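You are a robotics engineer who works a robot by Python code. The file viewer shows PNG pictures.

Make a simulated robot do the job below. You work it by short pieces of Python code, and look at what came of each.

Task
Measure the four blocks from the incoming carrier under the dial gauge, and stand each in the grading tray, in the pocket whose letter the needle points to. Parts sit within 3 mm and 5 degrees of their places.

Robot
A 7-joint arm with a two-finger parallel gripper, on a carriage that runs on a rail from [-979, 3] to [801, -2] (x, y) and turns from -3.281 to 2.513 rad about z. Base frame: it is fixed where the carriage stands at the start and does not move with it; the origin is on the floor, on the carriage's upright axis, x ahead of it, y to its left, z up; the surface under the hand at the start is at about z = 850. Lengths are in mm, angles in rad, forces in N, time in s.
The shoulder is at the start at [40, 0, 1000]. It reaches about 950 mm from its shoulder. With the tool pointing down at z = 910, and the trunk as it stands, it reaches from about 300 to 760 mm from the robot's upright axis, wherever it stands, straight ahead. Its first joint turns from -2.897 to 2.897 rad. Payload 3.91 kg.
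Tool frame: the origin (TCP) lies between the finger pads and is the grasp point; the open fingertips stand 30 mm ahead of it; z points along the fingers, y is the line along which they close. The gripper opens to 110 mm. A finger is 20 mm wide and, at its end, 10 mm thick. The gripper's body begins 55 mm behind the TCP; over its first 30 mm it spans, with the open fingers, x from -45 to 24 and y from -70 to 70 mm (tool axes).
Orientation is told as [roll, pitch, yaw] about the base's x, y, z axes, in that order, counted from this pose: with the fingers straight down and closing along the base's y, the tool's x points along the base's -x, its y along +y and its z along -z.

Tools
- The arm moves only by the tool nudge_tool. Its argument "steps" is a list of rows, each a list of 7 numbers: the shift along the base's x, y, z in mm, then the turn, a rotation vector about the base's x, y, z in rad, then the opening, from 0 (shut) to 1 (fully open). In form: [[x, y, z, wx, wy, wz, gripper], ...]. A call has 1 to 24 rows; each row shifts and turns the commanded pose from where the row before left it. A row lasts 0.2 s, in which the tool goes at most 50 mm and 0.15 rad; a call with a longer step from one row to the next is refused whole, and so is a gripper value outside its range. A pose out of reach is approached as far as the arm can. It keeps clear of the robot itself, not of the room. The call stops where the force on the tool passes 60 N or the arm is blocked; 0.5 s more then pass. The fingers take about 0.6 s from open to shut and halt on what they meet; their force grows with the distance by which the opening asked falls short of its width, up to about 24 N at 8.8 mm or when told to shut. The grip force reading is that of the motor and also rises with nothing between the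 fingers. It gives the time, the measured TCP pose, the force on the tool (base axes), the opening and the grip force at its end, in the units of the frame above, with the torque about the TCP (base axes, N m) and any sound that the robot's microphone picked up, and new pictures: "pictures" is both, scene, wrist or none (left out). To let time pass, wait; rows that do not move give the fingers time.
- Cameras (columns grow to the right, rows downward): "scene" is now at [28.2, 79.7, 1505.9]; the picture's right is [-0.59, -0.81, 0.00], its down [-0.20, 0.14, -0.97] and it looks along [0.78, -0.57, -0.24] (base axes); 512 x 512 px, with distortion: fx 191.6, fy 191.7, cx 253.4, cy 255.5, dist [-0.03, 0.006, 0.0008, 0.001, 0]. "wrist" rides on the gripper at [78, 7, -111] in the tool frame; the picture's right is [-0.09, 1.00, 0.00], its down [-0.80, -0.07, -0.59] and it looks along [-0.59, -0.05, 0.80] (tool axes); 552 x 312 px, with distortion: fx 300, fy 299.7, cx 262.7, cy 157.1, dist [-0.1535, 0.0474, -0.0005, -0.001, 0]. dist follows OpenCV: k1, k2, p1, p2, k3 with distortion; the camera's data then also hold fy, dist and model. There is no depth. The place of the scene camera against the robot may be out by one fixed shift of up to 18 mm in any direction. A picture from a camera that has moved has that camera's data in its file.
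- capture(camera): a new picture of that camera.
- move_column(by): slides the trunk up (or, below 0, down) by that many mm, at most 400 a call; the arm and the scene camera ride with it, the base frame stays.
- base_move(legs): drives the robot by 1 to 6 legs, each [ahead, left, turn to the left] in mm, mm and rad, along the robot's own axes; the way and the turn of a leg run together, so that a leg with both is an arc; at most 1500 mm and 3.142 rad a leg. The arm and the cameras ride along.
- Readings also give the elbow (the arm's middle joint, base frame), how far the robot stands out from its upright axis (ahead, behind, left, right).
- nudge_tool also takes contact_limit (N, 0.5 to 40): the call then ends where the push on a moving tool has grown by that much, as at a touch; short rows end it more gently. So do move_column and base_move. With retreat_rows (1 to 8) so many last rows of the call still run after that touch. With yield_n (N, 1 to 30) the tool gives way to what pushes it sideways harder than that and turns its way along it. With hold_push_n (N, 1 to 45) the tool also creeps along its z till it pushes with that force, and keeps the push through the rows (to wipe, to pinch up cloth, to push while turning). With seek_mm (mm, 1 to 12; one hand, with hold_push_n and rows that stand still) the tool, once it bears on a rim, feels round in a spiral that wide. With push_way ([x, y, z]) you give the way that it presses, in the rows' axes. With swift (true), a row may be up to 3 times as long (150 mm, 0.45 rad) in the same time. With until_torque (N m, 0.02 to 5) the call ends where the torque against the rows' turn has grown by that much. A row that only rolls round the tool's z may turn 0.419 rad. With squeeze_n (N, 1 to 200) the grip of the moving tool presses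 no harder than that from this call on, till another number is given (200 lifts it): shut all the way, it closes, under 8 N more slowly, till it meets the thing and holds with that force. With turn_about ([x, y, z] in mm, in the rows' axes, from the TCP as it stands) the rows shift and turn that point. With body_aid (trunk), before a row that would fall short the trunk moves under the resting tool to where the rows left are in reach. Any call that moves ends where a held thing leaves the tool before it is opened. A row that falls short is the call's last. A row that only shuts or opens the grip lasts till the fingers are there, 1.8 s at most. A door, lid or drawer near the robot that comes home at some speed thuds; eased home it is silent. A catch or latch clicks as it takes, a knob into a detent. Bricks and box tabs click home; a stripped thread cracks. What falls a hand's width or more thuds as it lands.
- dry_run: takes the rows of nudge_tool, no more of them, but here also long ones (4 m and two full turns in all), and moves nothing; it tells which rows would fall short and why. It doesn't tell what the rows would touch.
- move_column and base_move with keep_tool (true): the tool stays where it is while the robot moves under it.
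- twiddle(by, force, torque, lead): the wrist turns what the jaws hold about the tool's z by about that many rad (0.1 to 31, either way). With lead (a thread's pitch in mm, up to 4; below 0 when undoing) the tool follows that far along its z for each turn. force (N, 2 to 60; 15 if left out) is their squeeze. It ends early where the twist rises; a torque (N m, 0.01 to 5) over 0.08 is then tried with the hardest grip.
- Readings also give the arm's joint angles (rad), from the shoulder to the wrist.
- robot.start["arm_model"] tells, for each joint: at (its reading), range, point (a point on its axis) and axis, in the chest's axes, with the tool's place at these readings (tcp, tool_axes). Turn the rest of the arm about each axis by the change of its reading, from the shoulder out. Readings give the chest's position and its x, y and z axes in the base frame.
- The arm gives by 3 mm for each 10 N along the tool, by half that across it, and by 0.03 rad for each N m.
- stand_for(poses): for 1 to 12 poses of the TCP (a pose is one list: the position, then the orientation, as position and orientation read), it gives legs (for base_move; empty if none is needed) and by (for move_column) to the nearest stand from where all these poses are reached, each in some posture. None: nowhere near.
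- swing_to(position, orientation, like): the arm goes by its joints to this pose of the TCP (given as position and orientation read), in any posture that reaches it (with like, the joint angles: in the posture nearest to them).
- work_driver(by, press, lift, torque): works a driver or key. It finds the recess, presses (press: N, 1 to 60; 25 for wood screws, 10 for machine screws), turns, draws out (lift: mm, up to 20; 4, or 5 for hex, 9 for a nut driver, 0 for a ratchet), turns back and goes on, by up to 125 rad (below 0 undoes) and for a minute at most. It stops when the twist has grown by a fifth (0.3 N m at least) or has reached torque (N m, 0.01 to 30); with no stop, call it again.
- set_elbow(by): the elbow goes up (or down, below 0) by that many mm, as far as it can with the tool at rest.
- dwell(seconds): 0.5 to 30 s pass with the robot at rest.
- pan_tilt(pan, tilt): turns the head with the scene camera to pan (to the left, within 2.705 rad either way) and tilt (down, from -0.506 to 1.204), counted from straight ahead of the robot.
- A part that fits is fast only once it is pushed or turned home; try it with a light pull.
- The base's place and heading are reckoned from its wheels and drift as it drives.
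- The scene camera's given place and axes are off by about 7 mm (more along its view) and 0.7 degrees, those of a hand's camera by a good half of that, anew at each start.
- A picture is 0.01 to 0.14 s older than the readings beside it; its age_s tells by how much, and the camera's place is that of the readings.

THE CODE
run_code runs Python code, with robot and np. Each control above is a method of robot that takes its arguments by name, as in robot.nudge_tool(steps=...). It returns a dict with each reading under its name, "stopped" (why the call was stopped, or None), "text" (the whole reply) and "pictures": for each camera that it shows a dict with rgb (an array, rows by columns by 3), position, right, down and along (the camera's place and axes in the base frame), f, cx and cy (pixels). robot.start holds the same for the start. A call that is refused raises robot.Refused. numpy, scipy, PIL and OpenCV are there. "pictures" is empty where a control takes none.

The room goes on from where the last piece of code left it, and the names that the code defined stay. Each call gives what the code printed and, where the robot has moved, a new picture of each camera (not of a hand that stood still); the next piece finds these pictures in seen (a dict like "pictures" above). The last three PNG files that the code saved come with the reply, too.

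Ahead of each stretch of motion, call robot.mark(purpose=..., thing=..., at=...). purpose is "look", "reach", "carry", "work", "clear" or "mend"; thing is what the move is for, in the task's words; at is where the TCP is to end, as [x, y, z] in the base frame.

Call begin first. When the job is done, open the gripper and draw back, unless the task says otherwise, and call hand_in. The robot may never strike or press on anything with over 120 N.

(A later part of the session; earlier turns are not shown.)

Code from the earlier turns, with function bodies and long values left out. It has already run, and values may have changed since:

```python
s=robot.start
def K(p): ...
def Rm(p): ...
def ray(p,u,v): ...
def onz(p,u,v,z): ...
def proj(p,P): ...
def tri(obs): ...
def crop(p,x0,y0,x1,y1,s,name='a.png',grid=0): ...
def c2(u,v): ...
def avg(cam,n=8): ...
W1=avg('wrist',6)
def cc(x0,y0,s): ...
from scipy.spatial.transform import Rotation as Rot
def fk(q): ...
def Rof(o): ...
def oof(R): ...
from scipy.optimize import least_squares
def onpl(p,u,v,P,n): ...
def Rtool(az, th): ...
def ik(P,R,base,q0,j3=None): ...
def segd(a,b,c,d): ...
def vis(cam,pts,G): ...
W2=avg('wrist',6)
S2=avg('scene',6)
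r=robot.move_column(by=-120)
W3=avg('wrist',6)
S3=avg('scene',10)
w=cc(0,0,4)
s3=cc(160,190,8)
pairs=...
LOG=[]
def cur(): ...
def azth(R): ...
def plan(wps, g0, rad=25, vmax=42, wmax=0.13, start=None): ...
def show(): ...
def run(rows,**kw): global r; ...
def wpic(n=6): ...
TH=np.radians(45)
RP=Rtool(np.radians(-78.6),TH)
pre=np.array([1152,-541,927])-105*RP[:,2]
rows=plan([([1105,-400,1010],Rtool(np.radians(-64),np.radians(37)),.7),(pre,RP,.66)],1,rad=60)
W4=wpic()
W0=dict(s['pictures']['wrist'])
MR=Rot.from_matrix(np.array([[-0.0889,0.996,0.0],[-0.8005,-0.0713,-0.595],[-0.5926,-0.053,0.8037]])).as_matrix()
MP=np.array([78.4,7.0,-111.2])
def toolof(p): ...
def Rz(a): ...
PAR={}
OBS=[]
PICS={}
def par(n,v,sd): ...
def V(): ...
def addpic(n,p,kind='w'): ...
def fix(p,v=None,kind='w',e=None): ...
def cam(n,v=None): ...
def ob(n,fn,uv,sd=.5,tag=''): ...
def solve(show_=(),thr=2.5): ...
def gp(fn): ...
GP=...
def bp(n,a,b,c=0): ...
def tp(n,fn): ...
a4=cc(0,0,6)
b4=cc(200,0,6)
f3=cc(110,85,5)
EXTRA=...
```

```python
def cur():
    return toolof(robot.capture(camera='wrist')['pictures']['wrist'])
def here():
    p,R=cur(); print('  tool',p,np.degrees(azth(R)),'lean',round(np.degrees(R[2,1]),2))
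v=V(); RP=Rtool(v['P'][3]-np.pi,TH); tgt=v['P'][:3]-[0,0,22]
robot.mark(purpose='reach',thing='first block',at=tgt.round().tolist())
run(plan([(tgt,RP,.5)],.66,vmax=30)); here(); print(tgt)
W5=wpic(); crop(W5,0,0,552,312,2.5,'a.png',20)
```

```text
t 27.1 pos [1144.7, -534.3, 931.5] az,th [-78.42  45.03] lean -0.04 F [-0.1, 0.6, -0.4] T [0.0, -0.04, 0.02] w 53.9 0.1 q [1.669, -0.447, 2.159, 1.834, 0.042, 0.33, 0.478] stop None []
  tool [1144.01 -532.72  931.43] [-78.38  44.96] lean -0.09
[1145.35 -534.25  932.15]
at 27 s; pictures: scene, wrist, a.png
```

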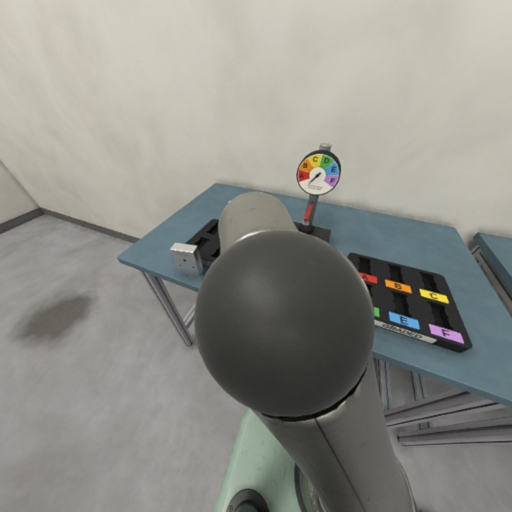

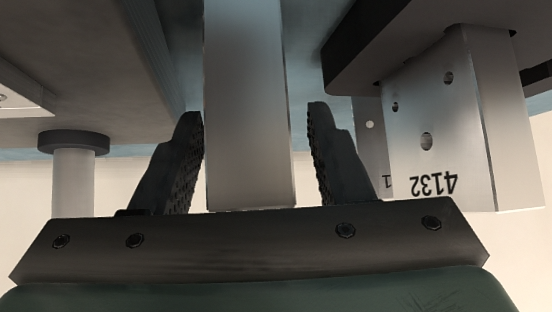

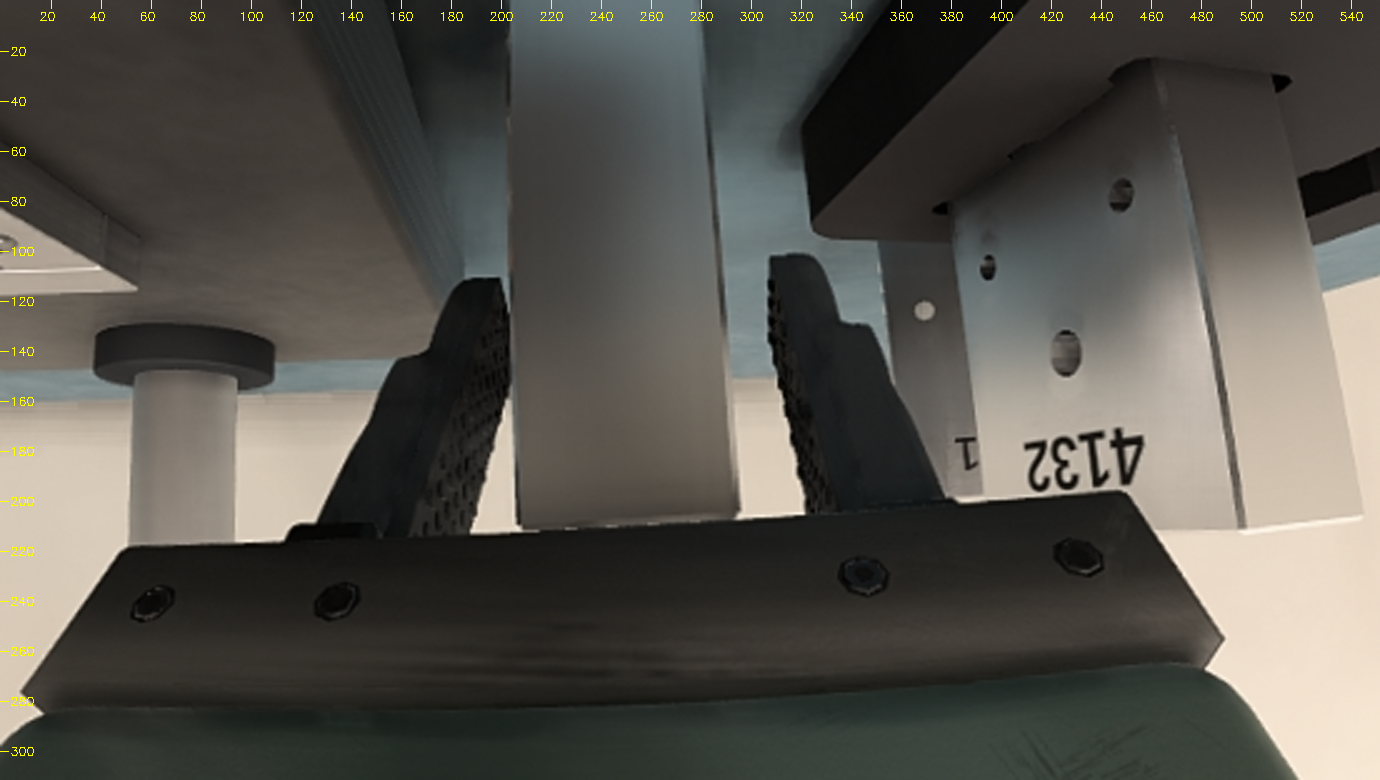

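```python
h=cc(0,0,2.5); addpic('W5',W5)
ob('W5',bp('P',1,1),h(516,529),1,'P'); ob('W5',bp('P',1,-1),h(742,518),1,'P')
ob('W5',bp('C',1,1),h(1242,534),1,'C'); ob('W5',bp('C',1,-1),h(1366,518),1,'C')
ob('W5',GP['fo'],h(139,290),.7,'fo')
solve(['mw','g','gd','bd','P','C','tip'])
robot.mark(purpose='reach',thing='first block',at=tgt.round().tolist())
run([[0,0,0,0,0,0,0]]); here()
W6=wpic(); crop(W6,150,0,400,230,5,'a.png',10)
S4=avg('scene',10); crop(S4,340,245,480,360,9,'b.png',10)
```

```text
mw [4.189, -2.255, 0.092, -0.001, -0.001, 0.004] +- [0.435, 0.561, 0.669, 0.002, 0.002, 0.002]
g [1024.303, -540.877, 891.501, -0.001] +- [0.349, 0.486, 0.776, 0.003]
gd [10.971, 106.68, 17.996, 49.844, 14.494, -104.776, 71.546, 185.253, -145.047, 38.306] +- [0.391, 0.386, 0.348, 0.323, 0.36, 0.377, 0.59, 0.488, 0.669, 1.627]
bd [72.689, 29.747, 101.286] +- [0.702, 0.296, 1.815]
P [1145.308, -533.731, 954.416, 1.777] +- [0.263, 0.779, 0.525, 0.006]
C [1250.897, -534.129, 963.636, 1.547] +- [0.869, 1.206, 0.56, 0.012]
tip [-18.346, 14.433, 101.861] +- [2.31, 3.858, 0.814]
rms 0.66 []
t 27.7 pos [1145.1, -534.0, 931.5] az,th [-77.94  45.03] lean 0.04 F [2.3, -0.1, -0.6] T [0.03, -0.06, 0.01] w 29.9 24.4 q [1.676, -0.442, 2.166, 1.838, 0.042, 0.325, 0.469] stop None []
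  tool [1144.66 -532.61  932.05] [-77.86  44.94] lean 0.04
at 28 s; pictures: scene, wrist, a.png, b.png
```

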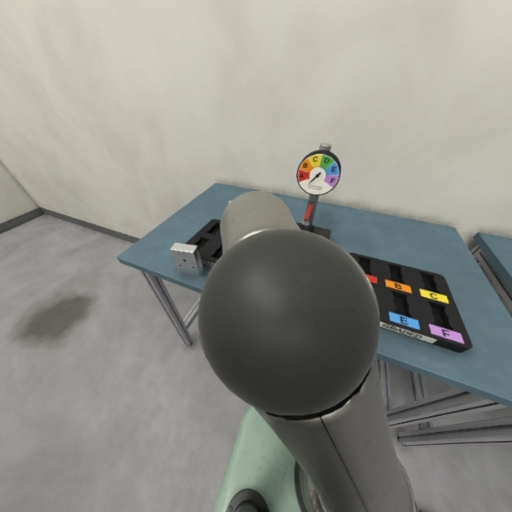

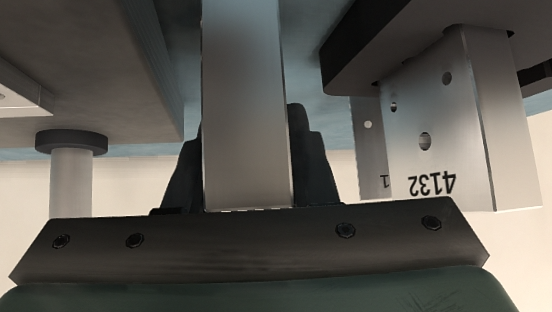

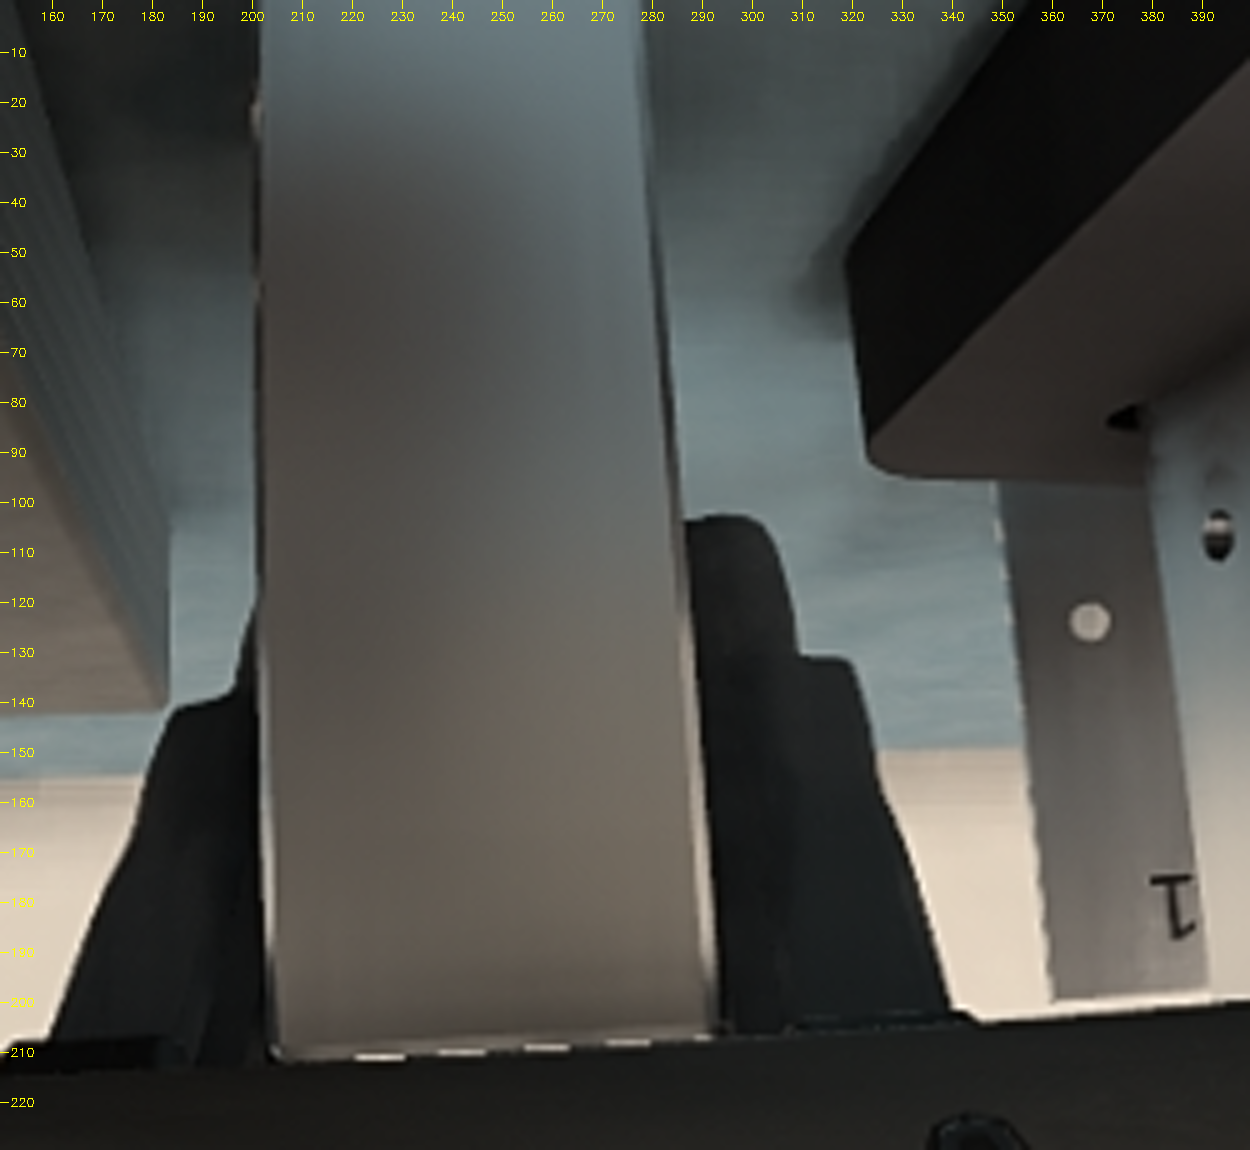

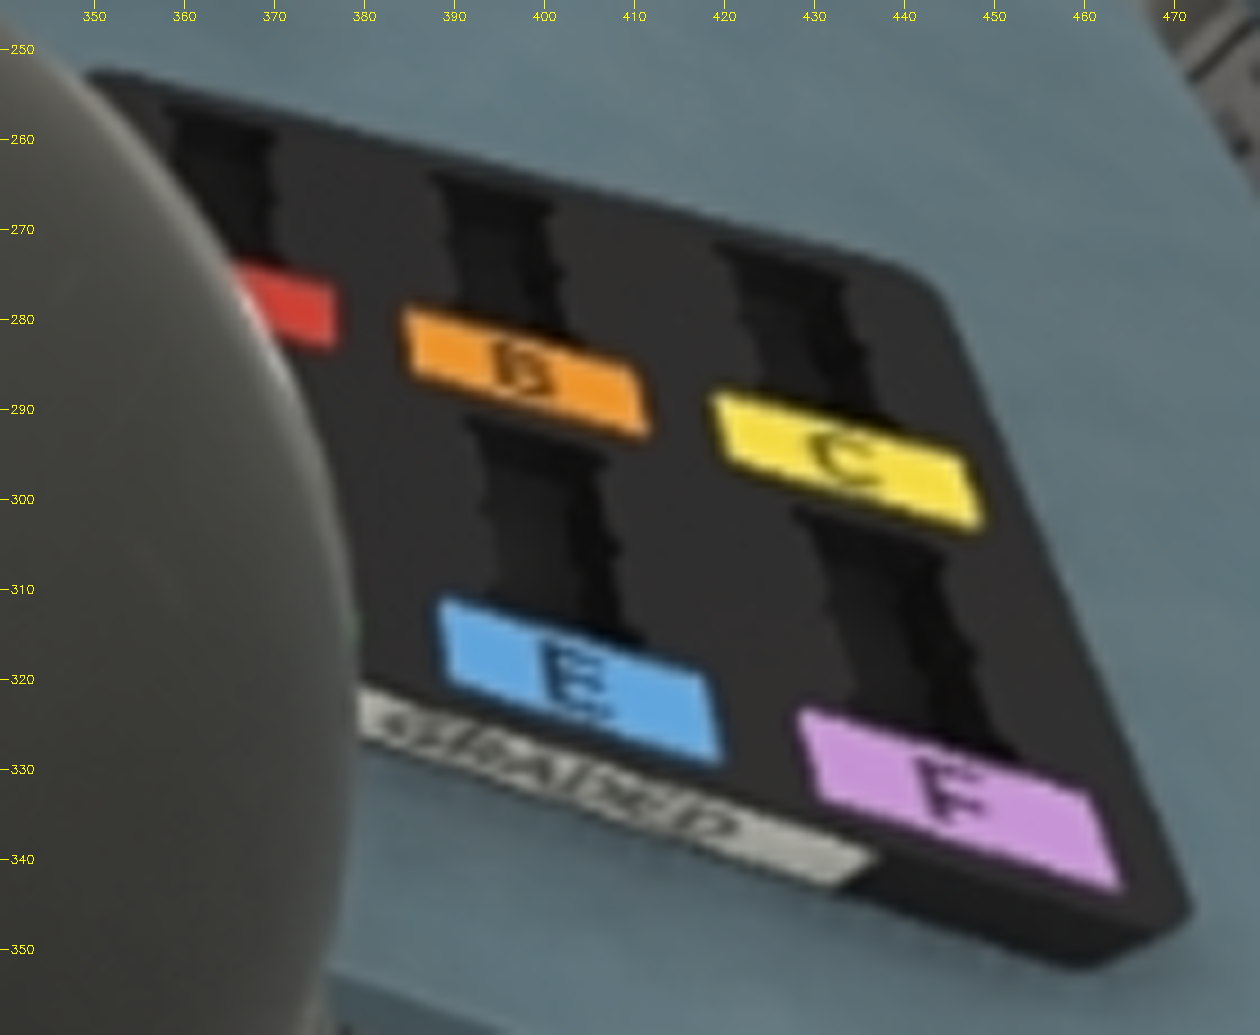

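```python
addpic('W6',W6); a6=cc(150,0,5); GP['pBRb']=gp(lambda d:[d[6],d[8],-d[9]])
ob('W6',GP['pBR'],a6(168,708),.6,'pBR'); ob('W6',GP['pBRb'],a6(171,525),1.5,'pBRb'); ob('W6',bp('B',-1,1),a6(1052,1005),1,'B')
solve(['g','gd','bd','B','tip'])
RG=Rtool(-np.pi/2,TH); p0,Rg=cur()
rows=plan([(p0+[-2,12,58],Rg,0),([1095,-445,1000],Rtool(np.radians(-84),TH),0),([1004,-436,1000],RG,0),([1004,-440,979],RG,0)],0,rad=30,vmax=38)
print(len(rows),robot.dry_run(steps=rows)['text']); print((p0+np.cumsum(np.array(rows)[:,:3],0)).round())
```

```text
g [1024.432, -540.913, 891.177, -0.0] +- [0.346, 0.487, 0.757, 0.002]
gd [11.243, 106.722, 17.932, 49.909, 14.464, -104.83, 72.064, 185.374, -145.31, 37.757] +- [0.392, 0.387, 0.35, 0.326, 0.361, 0.379, 0.506, 0.483, 0.677, 1.162]
bd [72.279, 29.784, 101.133] +- [0.656, 0.294, 1.485]
B [1286.336, -635.597, 956.453, 0.514] +- [1.957, 3.151, 0.925, 0.047]
tip [-18.352, 14.603, 102.163] +- [2.312, 3.864, 0.817]
rms 0.68 []
9 every row is in reach
[[1144. -530.  945.]
 [1143. -524.  971.]
 [1133. -505.  991.]
 [1114. -476.  996.]
 [1092. -451.  999.]
 [1059. -441. 1000.]
 [1023. -438. 1000.]
 [1004. -438.  992.]
 [1004. -440.  979.]]
at 28 s; pictures: scene, wrist
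```

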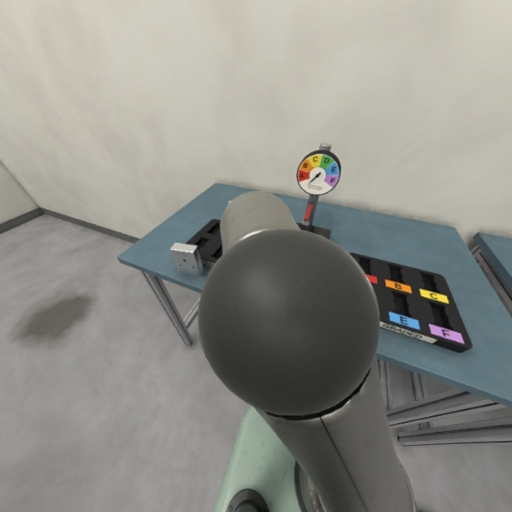

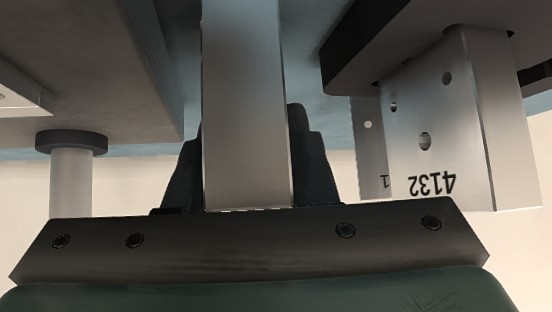

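```python
rows=plan([(p0+[-2,12,58],Rg,0),([1095,-445,1001],Rtool(np.radians(-84),TH),0),([1002,-436,1001],RG,0),([1003,-440,981],RG,0)],0,rad=30,vmax=30)
robot.mark(purpose='carry',thing='first block',at=[1003,-440,981])
run(rows); here()
W7=wpic(); crop(W7,100,0,450,230,4,'a.png',10)
```

```text
t 30.4 pos [1004.1, -441.0, 982.2] az,th [-90.27  45.21] lean -0.48 F [0.6, -0.4, -6.1] T [0.03, 0.05, -0.03] w 29.9 24.0 q [0.585, -0.293, 1.054, 2.183, -0.351, 0.449, 0.843] stop None []
  tool [1004.75 -439.87  980.96] [-90.07  45.04] lean -0.48
at 30 s; pictures: scene, wrist, a.png
```

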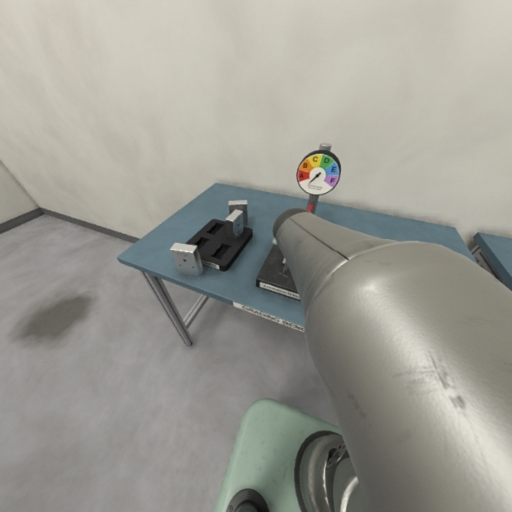

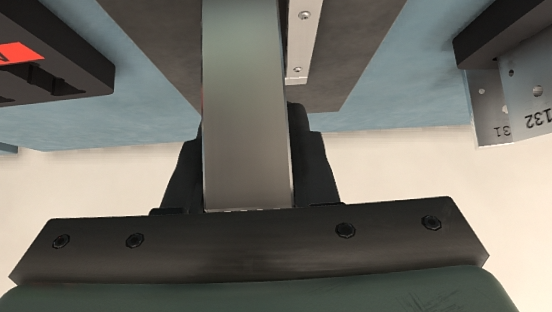

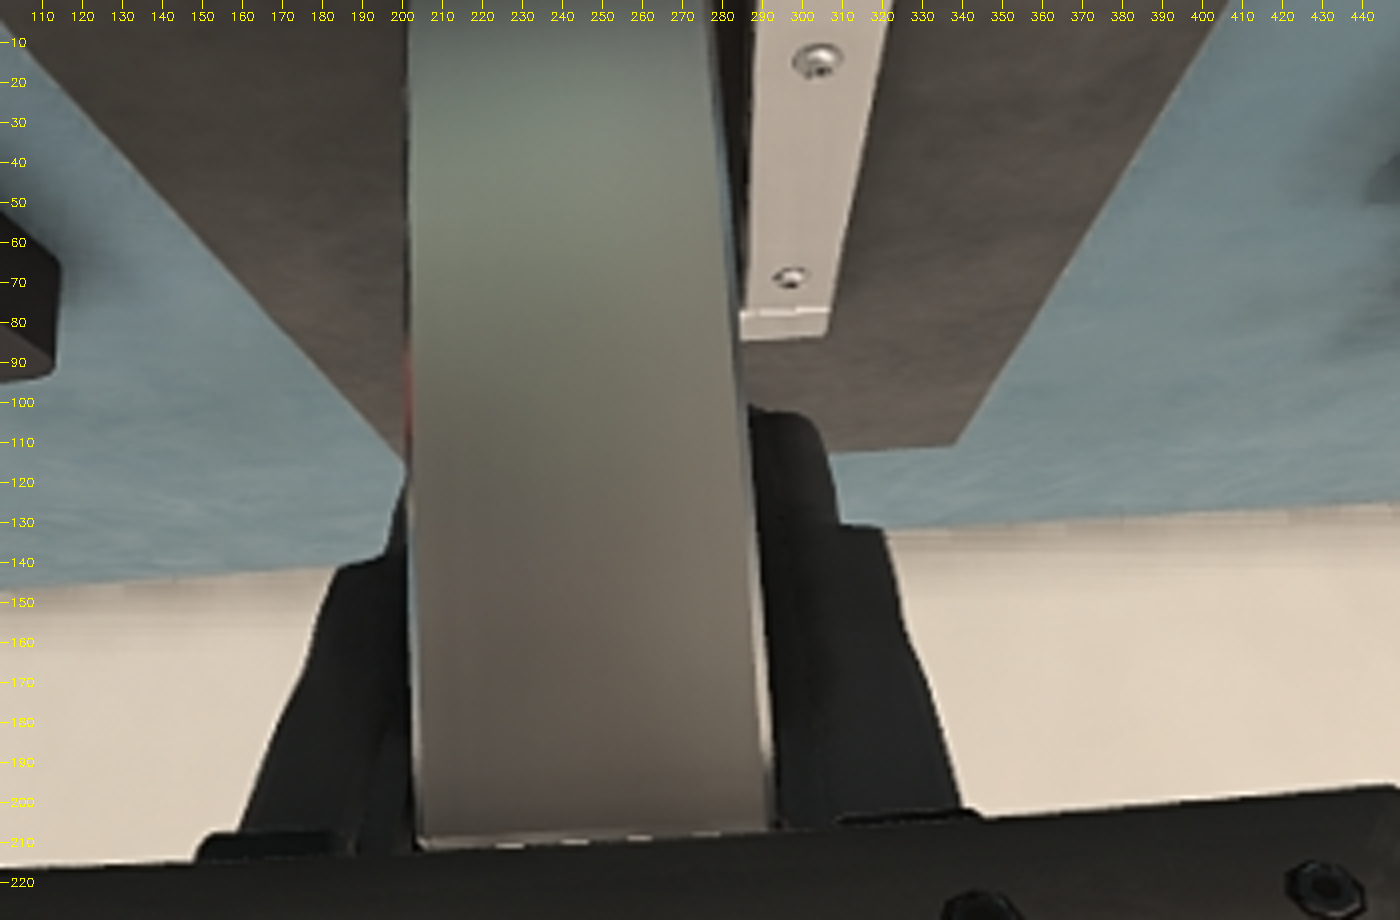

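```python
addpic('W7',W7); a7=cc(100,0,4)
par('sc',[9,15,87,-37,-7,1.5],[5,10,10,10,5,1.5])
GP['sc2']=lambda v:v['g'][:3]+Rz(v['g'][3])@np.array([v['sc'][0],v['sc'][1],v['gd'][0]+v['sc'][5]])
GP['sc3']=lambda v:v['g'][:3]+Rz(v['g'][3])@np.array([v['sc'][0],v['sc'][2],v['gd'][0]+v['sc'][5]])
GP['sc1']=lambda v:v['g'][:3]+Rz(v['g'][3])@np.array([v['sc'][3],v['sc'][4],v['gd'][0]+v['sc'][5]])
for n,a in dict(fo=(827,336),pBR=(955,445),sc2=(790,277),sc3=(817,61)).items(): ob('W7',GP[n],a7(*a),.5,n)
for n,a in dict(sc1=(573,331),sc2=(684,457),sc3=(897,442)).items(): ob('W2',GP[n],w(*a),.5,n)
for n,a in dict(sc1=(401,534),sc3=(840,672)).items(): ob('W3',GP[n],w(*a),.5,n)
for n,a in dict(sc1=(257,329),sc2=(529,208)).items(): ob('W4',GP[n],a4(*a),.5,n)
solve(['mw','g','gd','bd','tip','eW7'])
p,R=cur(); dw=Rot.from_matrix(RG@R.T).as_rotvec()
rows=[[.8,-1,-3,*(dw/2),0]]*2+[[0,0,-.8,0,0,0,0]]*10
robot.mark(purpose='carry',thing='first block',at=[1006,-442,971])
run(rows,contact_limit=3); here()
```

```text
mw [4.288, -2.372, 1.178, 0.0, 0.002, 0.001] +- [0.404, 0.566, 0.554, 0.002, 0.002, 0.002]
g [1024.697, -541.318, 890.832, -0.003] +- [0.333, 0.464, 0.728, 0.002]
gd [11.254, 106.685, 18.046, 49.802, 14.46, -104.758, 71.983, 185.221, -145.263, 37.566] +- [0.372, 0.381, 0.335, 0.319, 0.357, 0.372, 0.48, 0.466, 0.672, 1.161]
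bd [72.245, 29.708, 101.106] +- [0.653, 0.29, 1.477]
tip [-18.521, 14.528, 101.985] +- [2.306, 3.857, 0.8]
eW7 [-0.404, 0.344, 0.183, 0.0, 0.0, 0.0] +- [0.313, 0.31, 0.313, 0.001, 0.001, 0.001]
rms 0.68 []
t 33.0 pos [1006.3, -442.5, 971.0] az,th [-90.13  44.98] lean 0.0 F [0.5, 1.0, -5.2] T [0.01, 0.06, -0.02] w 29.9 24.2 q [0.628, -0.286, 1.103, 2.197, -0.37, 0.422, 0.876] stop stopped in row 11: the force on the tool changed by as much as was asked; the commanded pose now lies on the row's line, as far along as the tool got []
  tool [1006.81 -441.11  970.78] [-90.17  44.9 ] lean -0.01
at 33 s; pictures: scene, wrist
```

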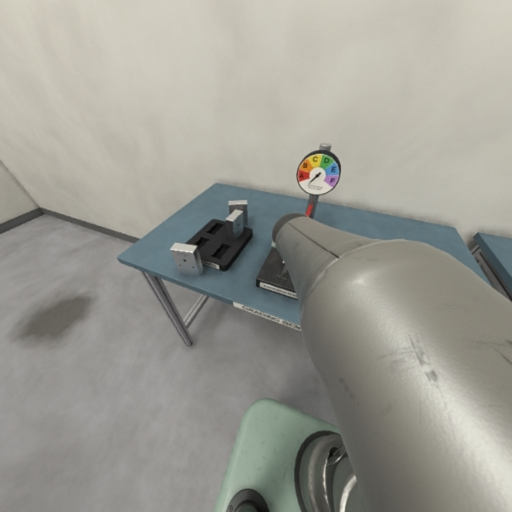

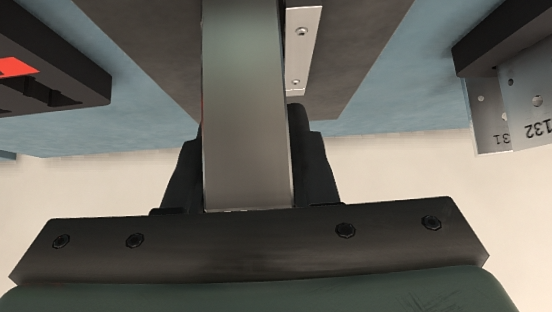

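```python
rows=[[2.0/12,-4.8,0,0,0,0,0]]*12+[[0.05,-.8,0,0,0,0,0]]*12
robot.mark(purpose='work',thing='first block under the dial gauge',at=[1009,-504,971])
run(rows,contact_limit=4); here()
W8=wpic(); crop(W8,100,0,450,230,4,'a.png',10)
Sd=avg('scene',6); crop(Sd,285,140,355,210,12,'b.png')
```

```text
t 35.2 pos [1009.1, -472.5, 970.9] az,th [-90.05  44.98] lean 0.08 F [0.0, -0.1, -4.7] T [-0.04, 0.03, 0.03] w 29.9 24.0 q [0.84, -0.209, 1.304, 2.129, -0.476, 0.426, 0.942] stop stopped in row 8: the force on the tool changed by as much as was asked; the commanded pose now lies on the row's line, as far along as the tool got []
  tool [1009.04 -472.65  970.53] [-90.04  44.97] lean 0.05
at 35 s; pictures: scene, wrist, a.png, b.png
```

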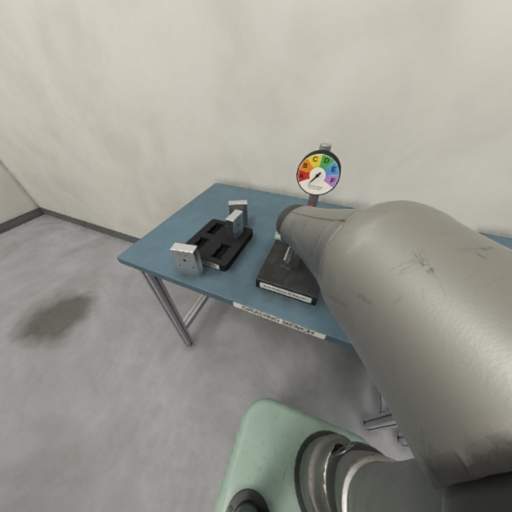

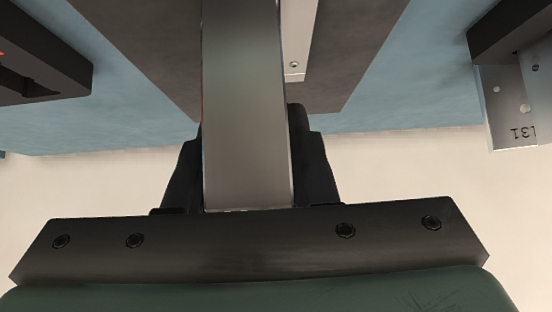

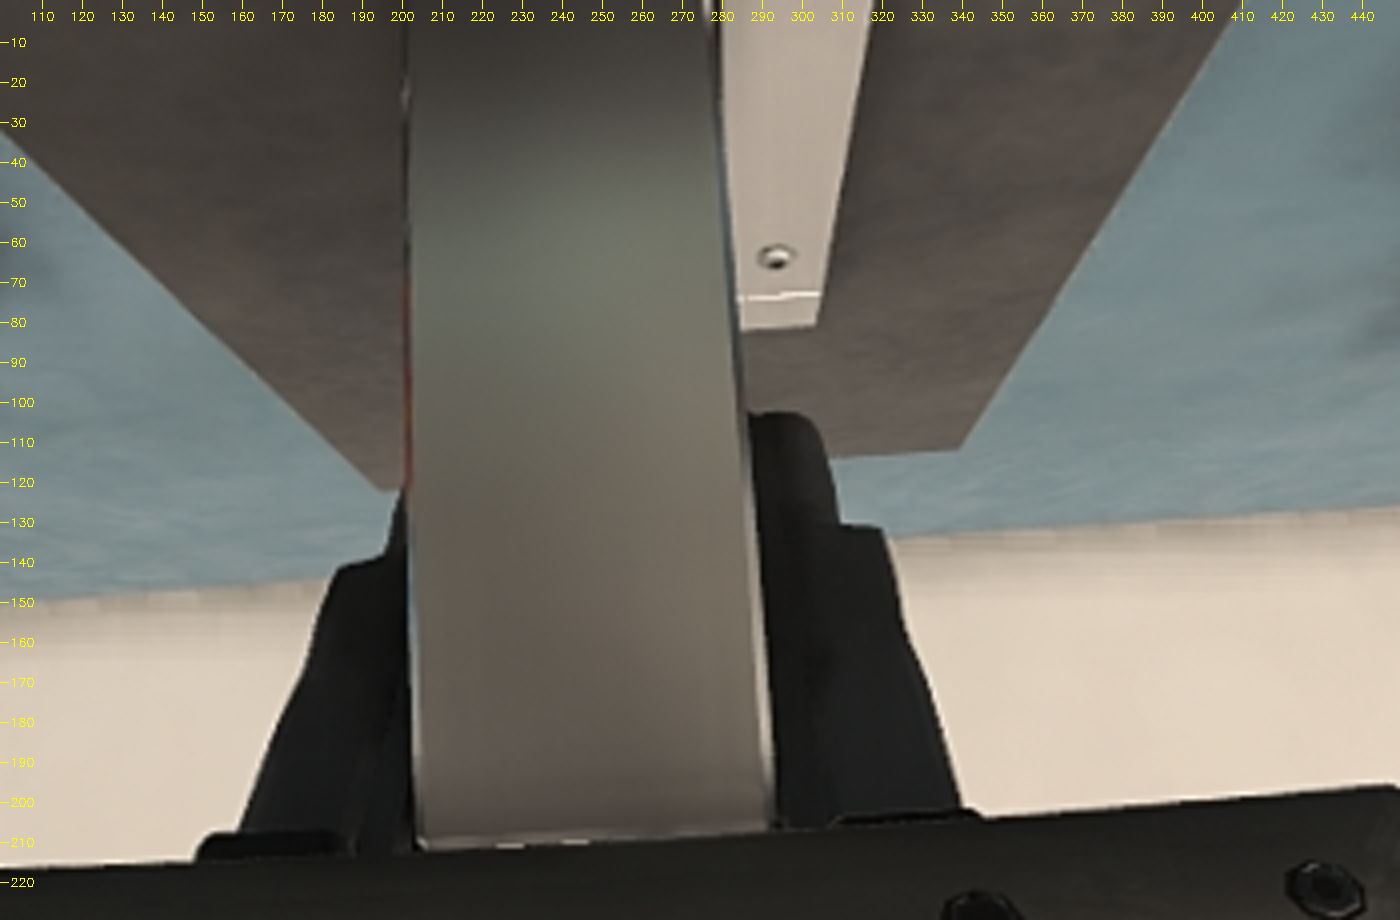

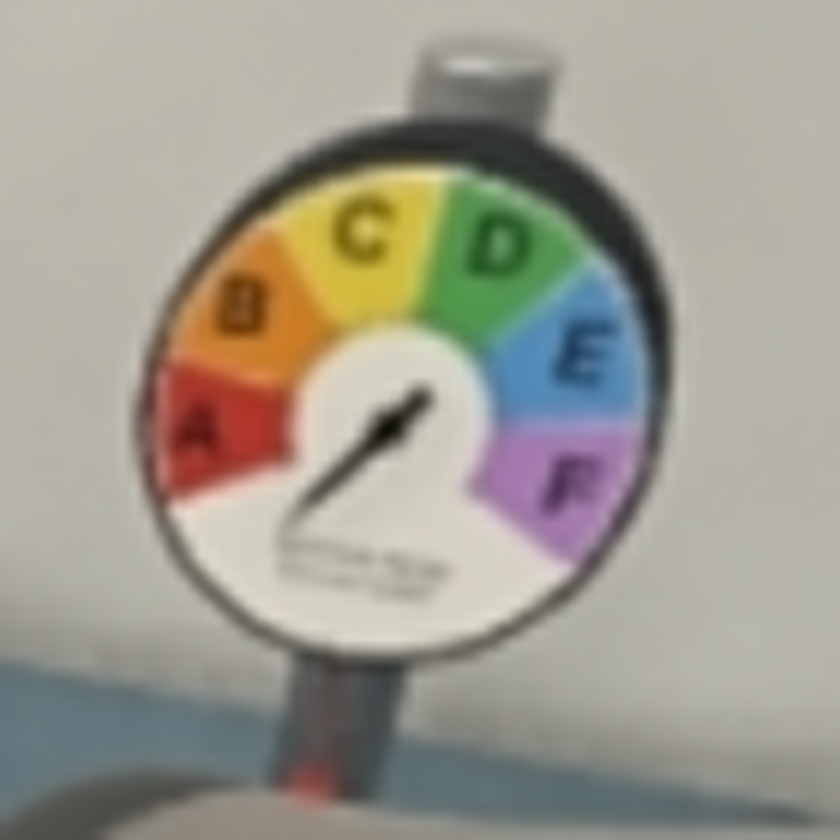

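```python
rows=[[-.3,-1.5,.2,0,0,0,0]]*2+[[0,-3,0,0,0,0,0]]*8+[[0.04,-.9,0,0,0,0,0]]*12
run(rows,contact_limit=4); here()
W8b=wpic(); crop(W8b,100,0,450,230,4,'a.png',10)
Sd=avg('scene',6); crop(Sd,285,140,355,210,12,'b.png')
```

```text
t 36.2 pos [1007.8, -473.9, 971.5] az,th [-90.18  44.98] lean 0.0 F [-0.5, 0.1, -5.4] T [-0.01, -0.02, 0.0] w 29.9 23.7 q [0.836, -0.208, 1.299, 2.131, -0.476, 0.424, 0.939] stop stopped in row 2: the force on the tool changed by as much as was asked; the commanded pose now lies on the row's line, as far along as the tool got []
  tool [1007.26 -472.82  971.13] [-90.13  44.92] lean -0.09
at 36 s; pictures: scene, wrist, a.png, b.png
```

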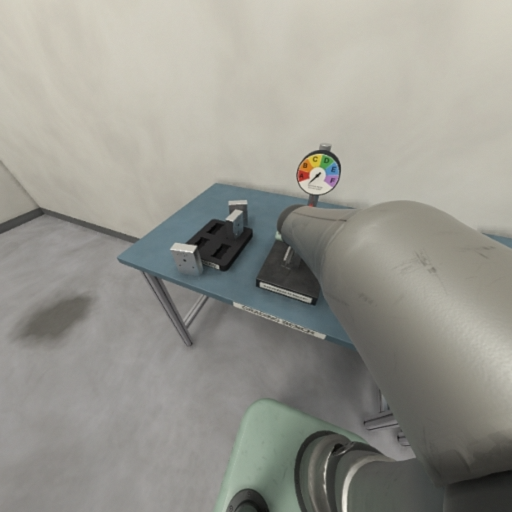

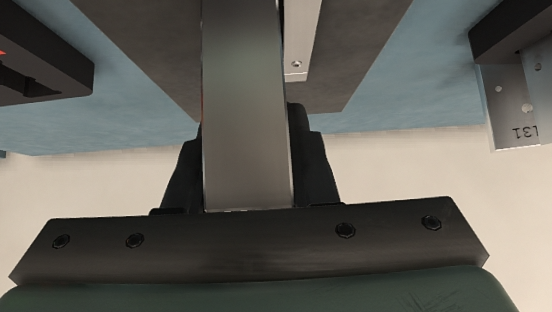

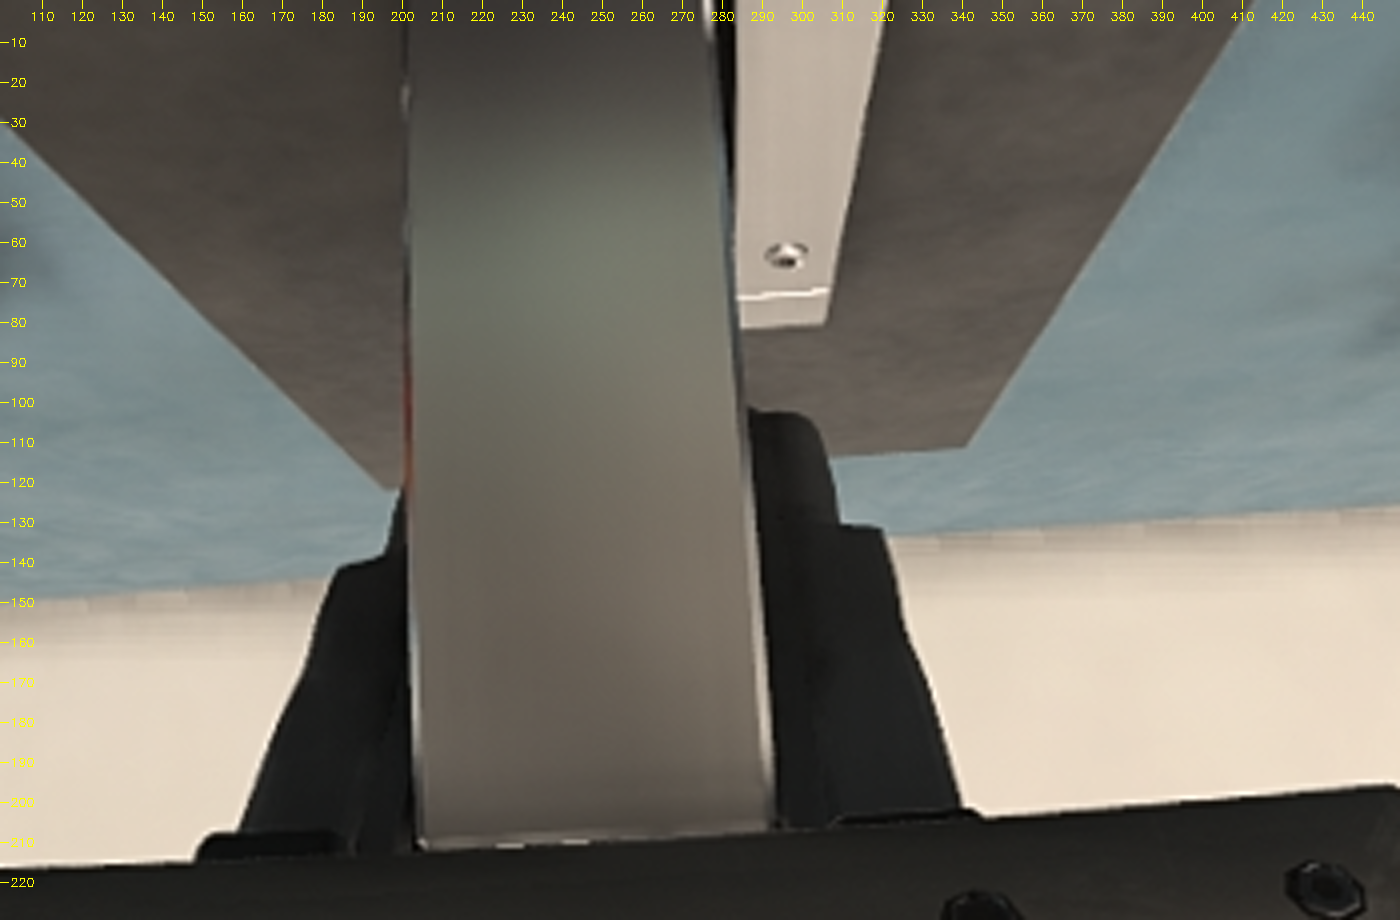

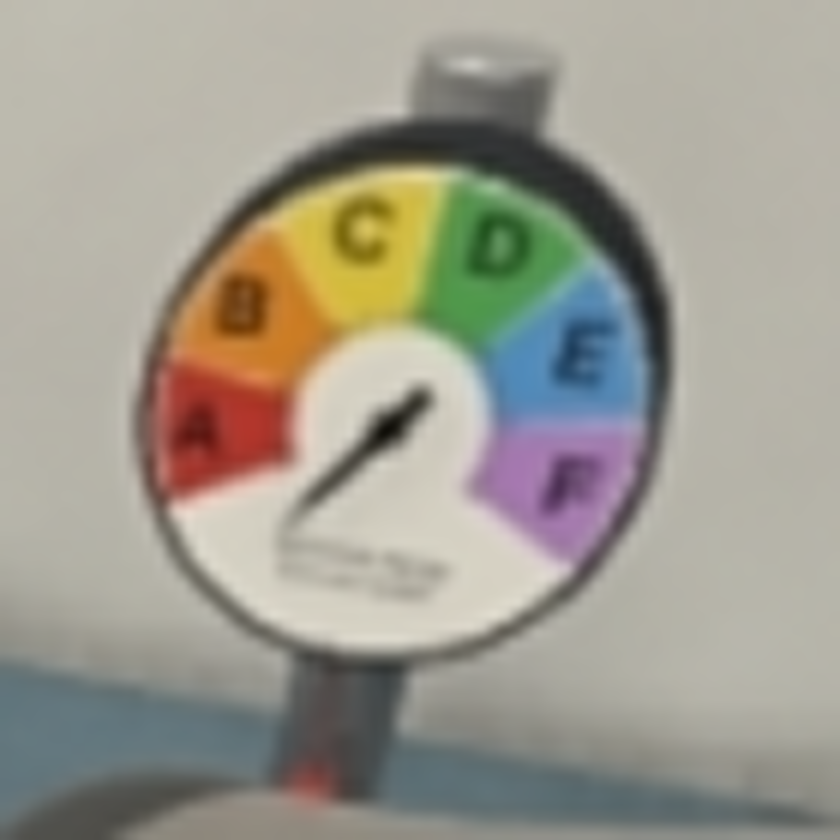

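```python
crop(W1,55,135,175,185,11,'a.png',10)
crop(W4,10,160,110,215,13,'b.png',5)
crop(S2,280,225,320,275,20,'c.png',5)
print(r['text'])
```

```text
t: 36.2
position: [1007.8, -473.9, 971.5]
orientation: [0.0, -0.785, -1.574]
force: [-0.5, 0.1, -5.4]
ft_torque: [-0.01, -0.02, 0.0]
gripper_width: 29.9
gripper_force: 23.7
joint angles: [0.836, -0.208, 1.299, 2.131, -0.476, 0.424, 0.939]
elbow: [874.5, -21.0, 1252.4]
joints allow a turn about the tool's z of: [0.349, -4.189]
trunk travel left (down, up): [-325.0, 265.0]
robot x, y, heading: [795.3, -0.8, -1.528]
stands out: [507.0, 209.0, 270.0, 1990.0]
chest position: [798.8, -2.3, 879.4]
chest axes: [[0.038, -0.9993, -0.0002], [0.9993, 0.038, -0.0001], [0.0001, -0.0002, 1.0]]
head pan, tilt: [0.351, 0.752]
stopped in row 2: the force on the tool changed by as much as was asked; the commanded pose now lies on the row's line, as far along as the tool got
at 36 s; pictures: a.png, b.png, c.png
```

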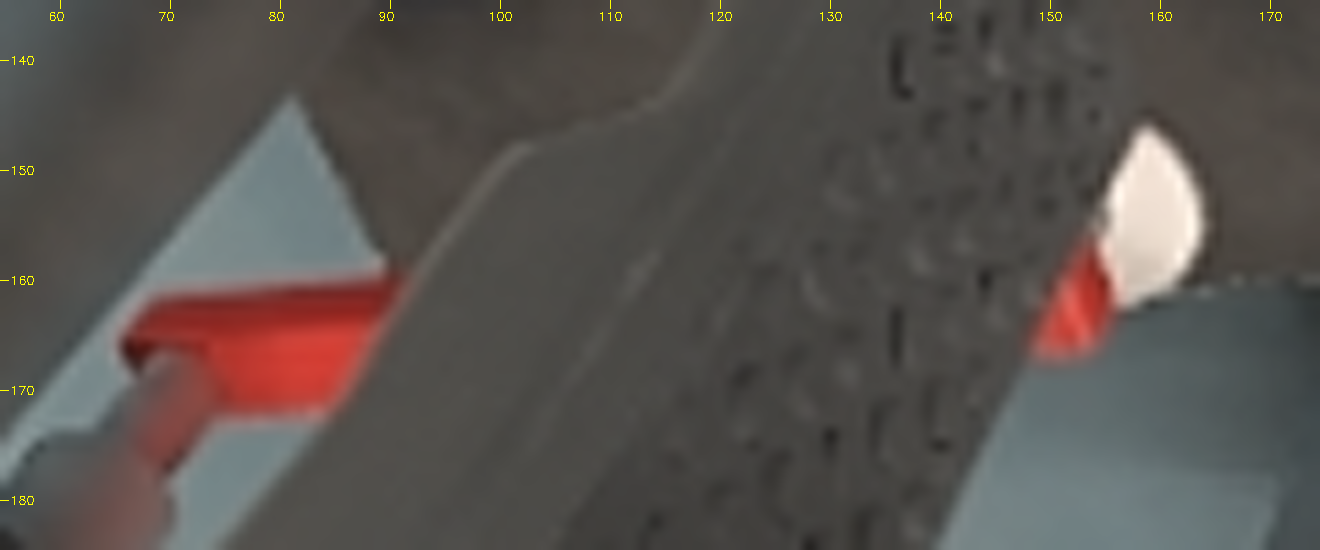

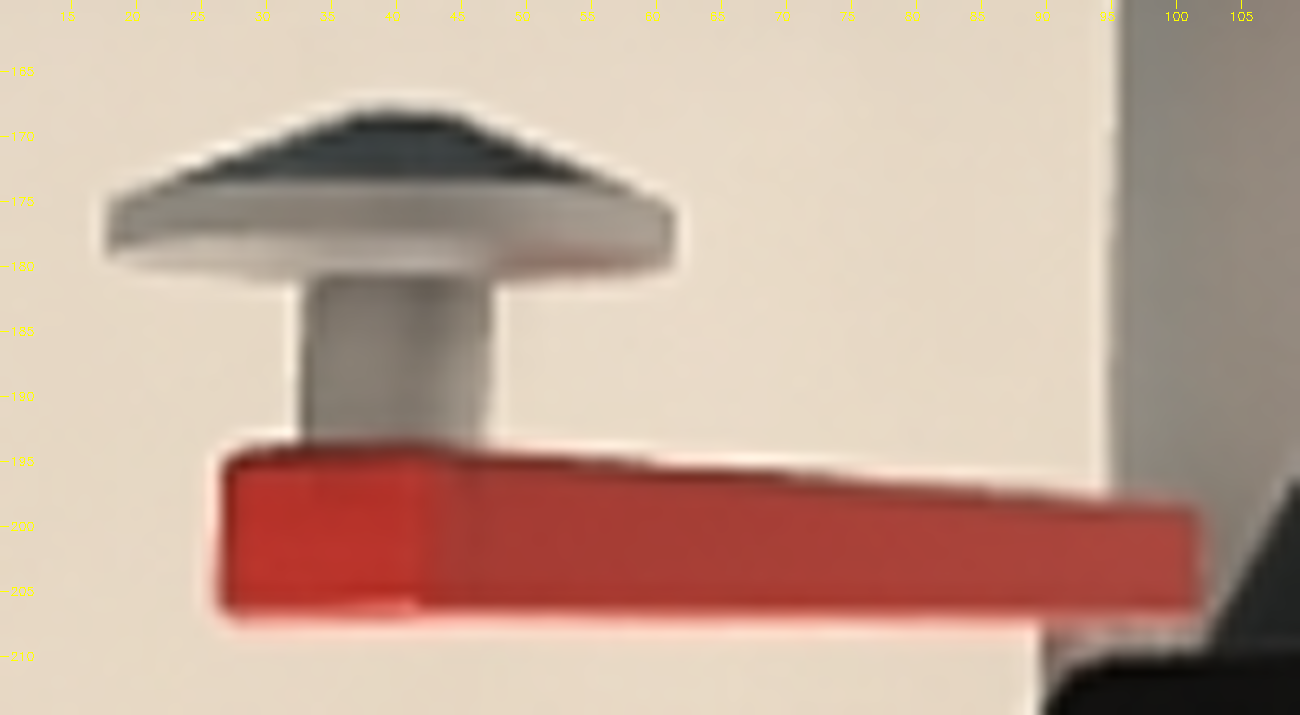

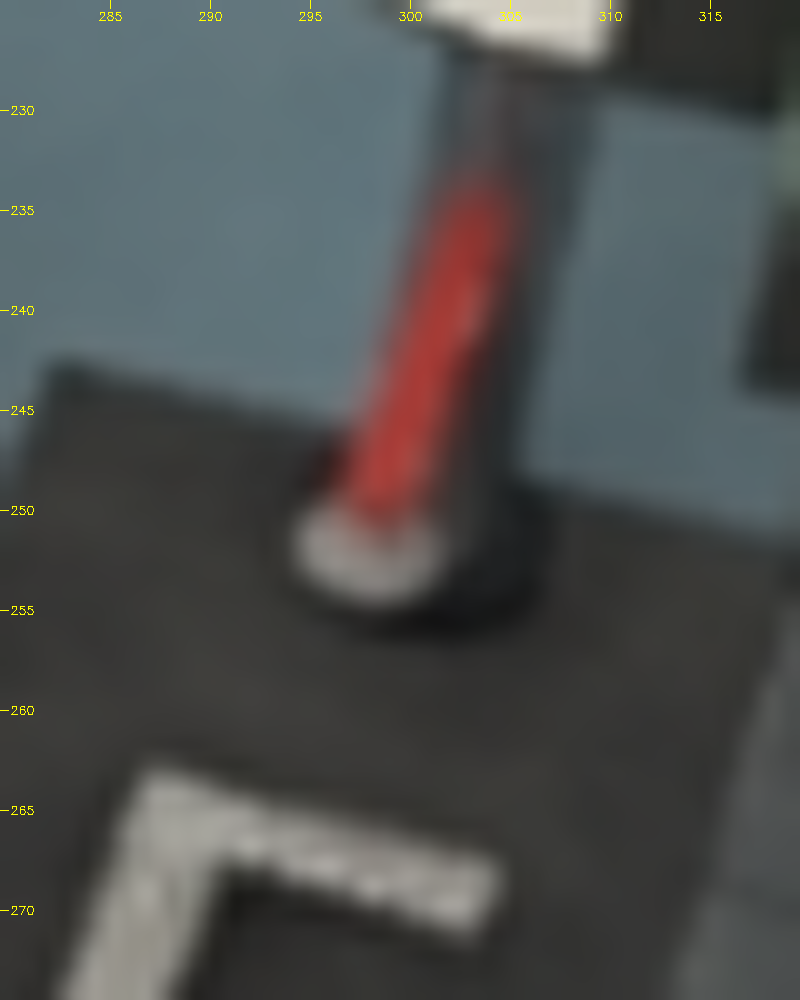

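```python
W1['r']=None; addpic('W1',W1); par('eW1',np.zeros(6),[5,5,5,.02,.02,.02])
for n,a in dict(pFL=(1222,80),pBL=(158,227),pFR=(1234,594),fe_in=(988,452),fe_out=(994,499),corner=(668,484),fs_in=(623,343),fs_out=(577,347),fo=(638,533),sc1=(613,387),sc2=(721,502),sc3=(930,483)).items(): ob('W1',GP[n],w(*a),.5,n)
c1=cc(55,135,11); c4=cc(10,160,13)
par('ra',[-15,22,125,6,7,-85],20) # red arm: x, front y, top z, half width, thickness, back y
def ra(sx,front,top): return lambda v:v['g'][:3]+Rz(v['g'][3])@np.array([v['ra'][0]+sx*v['ra'][3],v['ra'][1] if front else v['ra'][5],v['ra'][2]-(0 if top else v['ra'][4])])
ob('W4',ra(-1,1,1),c4(218,617),.7,'ra'); ob('W4',ra(1,1,1),c4(428,614),1,'ra'); ob('W4',ra(-1,1,0),c4(222,448),.7,'ra'); ob('W4',ra(1,0,1),c4(1200,628),.7,'ra'); ob('W4',ra(1,0,0),c4(1200,503),.7,'ra')
ob('W1',ra(1,1,1),c1(1096,358),.8,'ra'); ob('W1',ra(1,1,0),c1(1117,308),.8,'ra'); ob('W1',ra(-1,0,1),c1(118,345),.8,'ra'); ob('W1',ra(-1,0,0),c1(152,297),.8,'ra')
ob('W2',ra(-1,0,1),w(199,598),.8,'ra'); ob('W2',ra(-1,0,0),w(213,581),.8,'ra')
EXTRA.append(lambda v:(v['tip'][0]-v['ra'][0])/.1)
solve(['mw','g','gd','bd','tip','ra','P','eW1'])
v=V(); T=GP['tip'](v); print('tip',T); c=cam('W4'); n=T-c['position']; n[2]=0
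for q in [(105,203),(676,212),(105,252),(676,262),(355,112),(455,112)]: x=onpl(c,*c4(*q),T,n); print(x,np.linalg.norm((x-T)[:2]))
p,R=cur(); c=fix(W8b)
for q in [(418,851),(776,833)]: print(onpl(c,*a7(*q),p+[0,35,0],[0,1,0]))
```

```text
mw [4.205, -2.226, 1.159, -0.001, 0.002, 0.001] +- [0.401, 0.562, 0.551, 0.002, 0.002, 0.002]
g [1024.739, -541.264, 890.728, -0.003] +- [0.319, 0.454, 0.729, 0.002]
gd [11.28, 106.638, 17.886, 49.906, 14.685, -104.746, 71.82, 185.278, -145.134, 37.602] +- [0.37, 0.352, 0.306, 0.296, 0.323, 0.344, 0.455, 0.443, 0.639, 1.167]
bd [72.191, 29.712, 101.23] +- [0.649, 0.29, 1.48]
P [1145.326, -534.241, 954.277, 1.775] +- [0.259, 0.718, 0.539, 0.006]
tip [-16.64, 17.617, 102.598] +- [0.427, 0.798, 0.555]
eW1 [1.344, -2.715, 0.299, 0.003, -0.001, 0.002] +- [1.926, 2.092, 0.948, 0.005, 0.005, 0.003]
ra [-16.636, 22.405, 126.697, 4.789, 7.702, -72.364] +- [0.415, 0.648, 0.543, 0.254, 0.437, 0.616]
rms 0.66 []
tip [1008.15 -523.6   993.33]
[ 998.1  -517.55  997.99] 11.734456143364048
[1018.77 -529.98  998.05] 12.38600921483013
[ 998.18 -517.6  1000.25] 11.642313729953427
[1018.81 -530.01 1000.51] 12.439970121678998
[1006.69 -522.72  993.49] 1.7026062707351828
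[1010.34 -524.91  993.38] 2.5471902453934967
[ 992.84 -437.82  994.45]
[1022.23 -437.82  994.62]
at 36 s; pictures: none, as the robot has not moved
```

```python
run([[0,-.5,0,0,0,0,0]]*3+[[0]*7]*3); here()
Sd=avg('scene',4); crop(Sd,285,140,355,210,8,'b.png')
```

```text
t 37.4 pos [1009.1, -475.3, 970.6] az,th [-90.09  44.98] lean 0.04 F [-0.1, -0.2, -4.8] T [0.0, -0.01, -0.01] w 29.9 23.5 q [0.862, -0.201, 1.323, 2.124, -0.487, 0.426, 0.946] stop None []
  tool [1006.23 -476.    970.53] [-90.16  44.88] lean 0.0
at 37 s; pictures: scene, wrist, b.png
```

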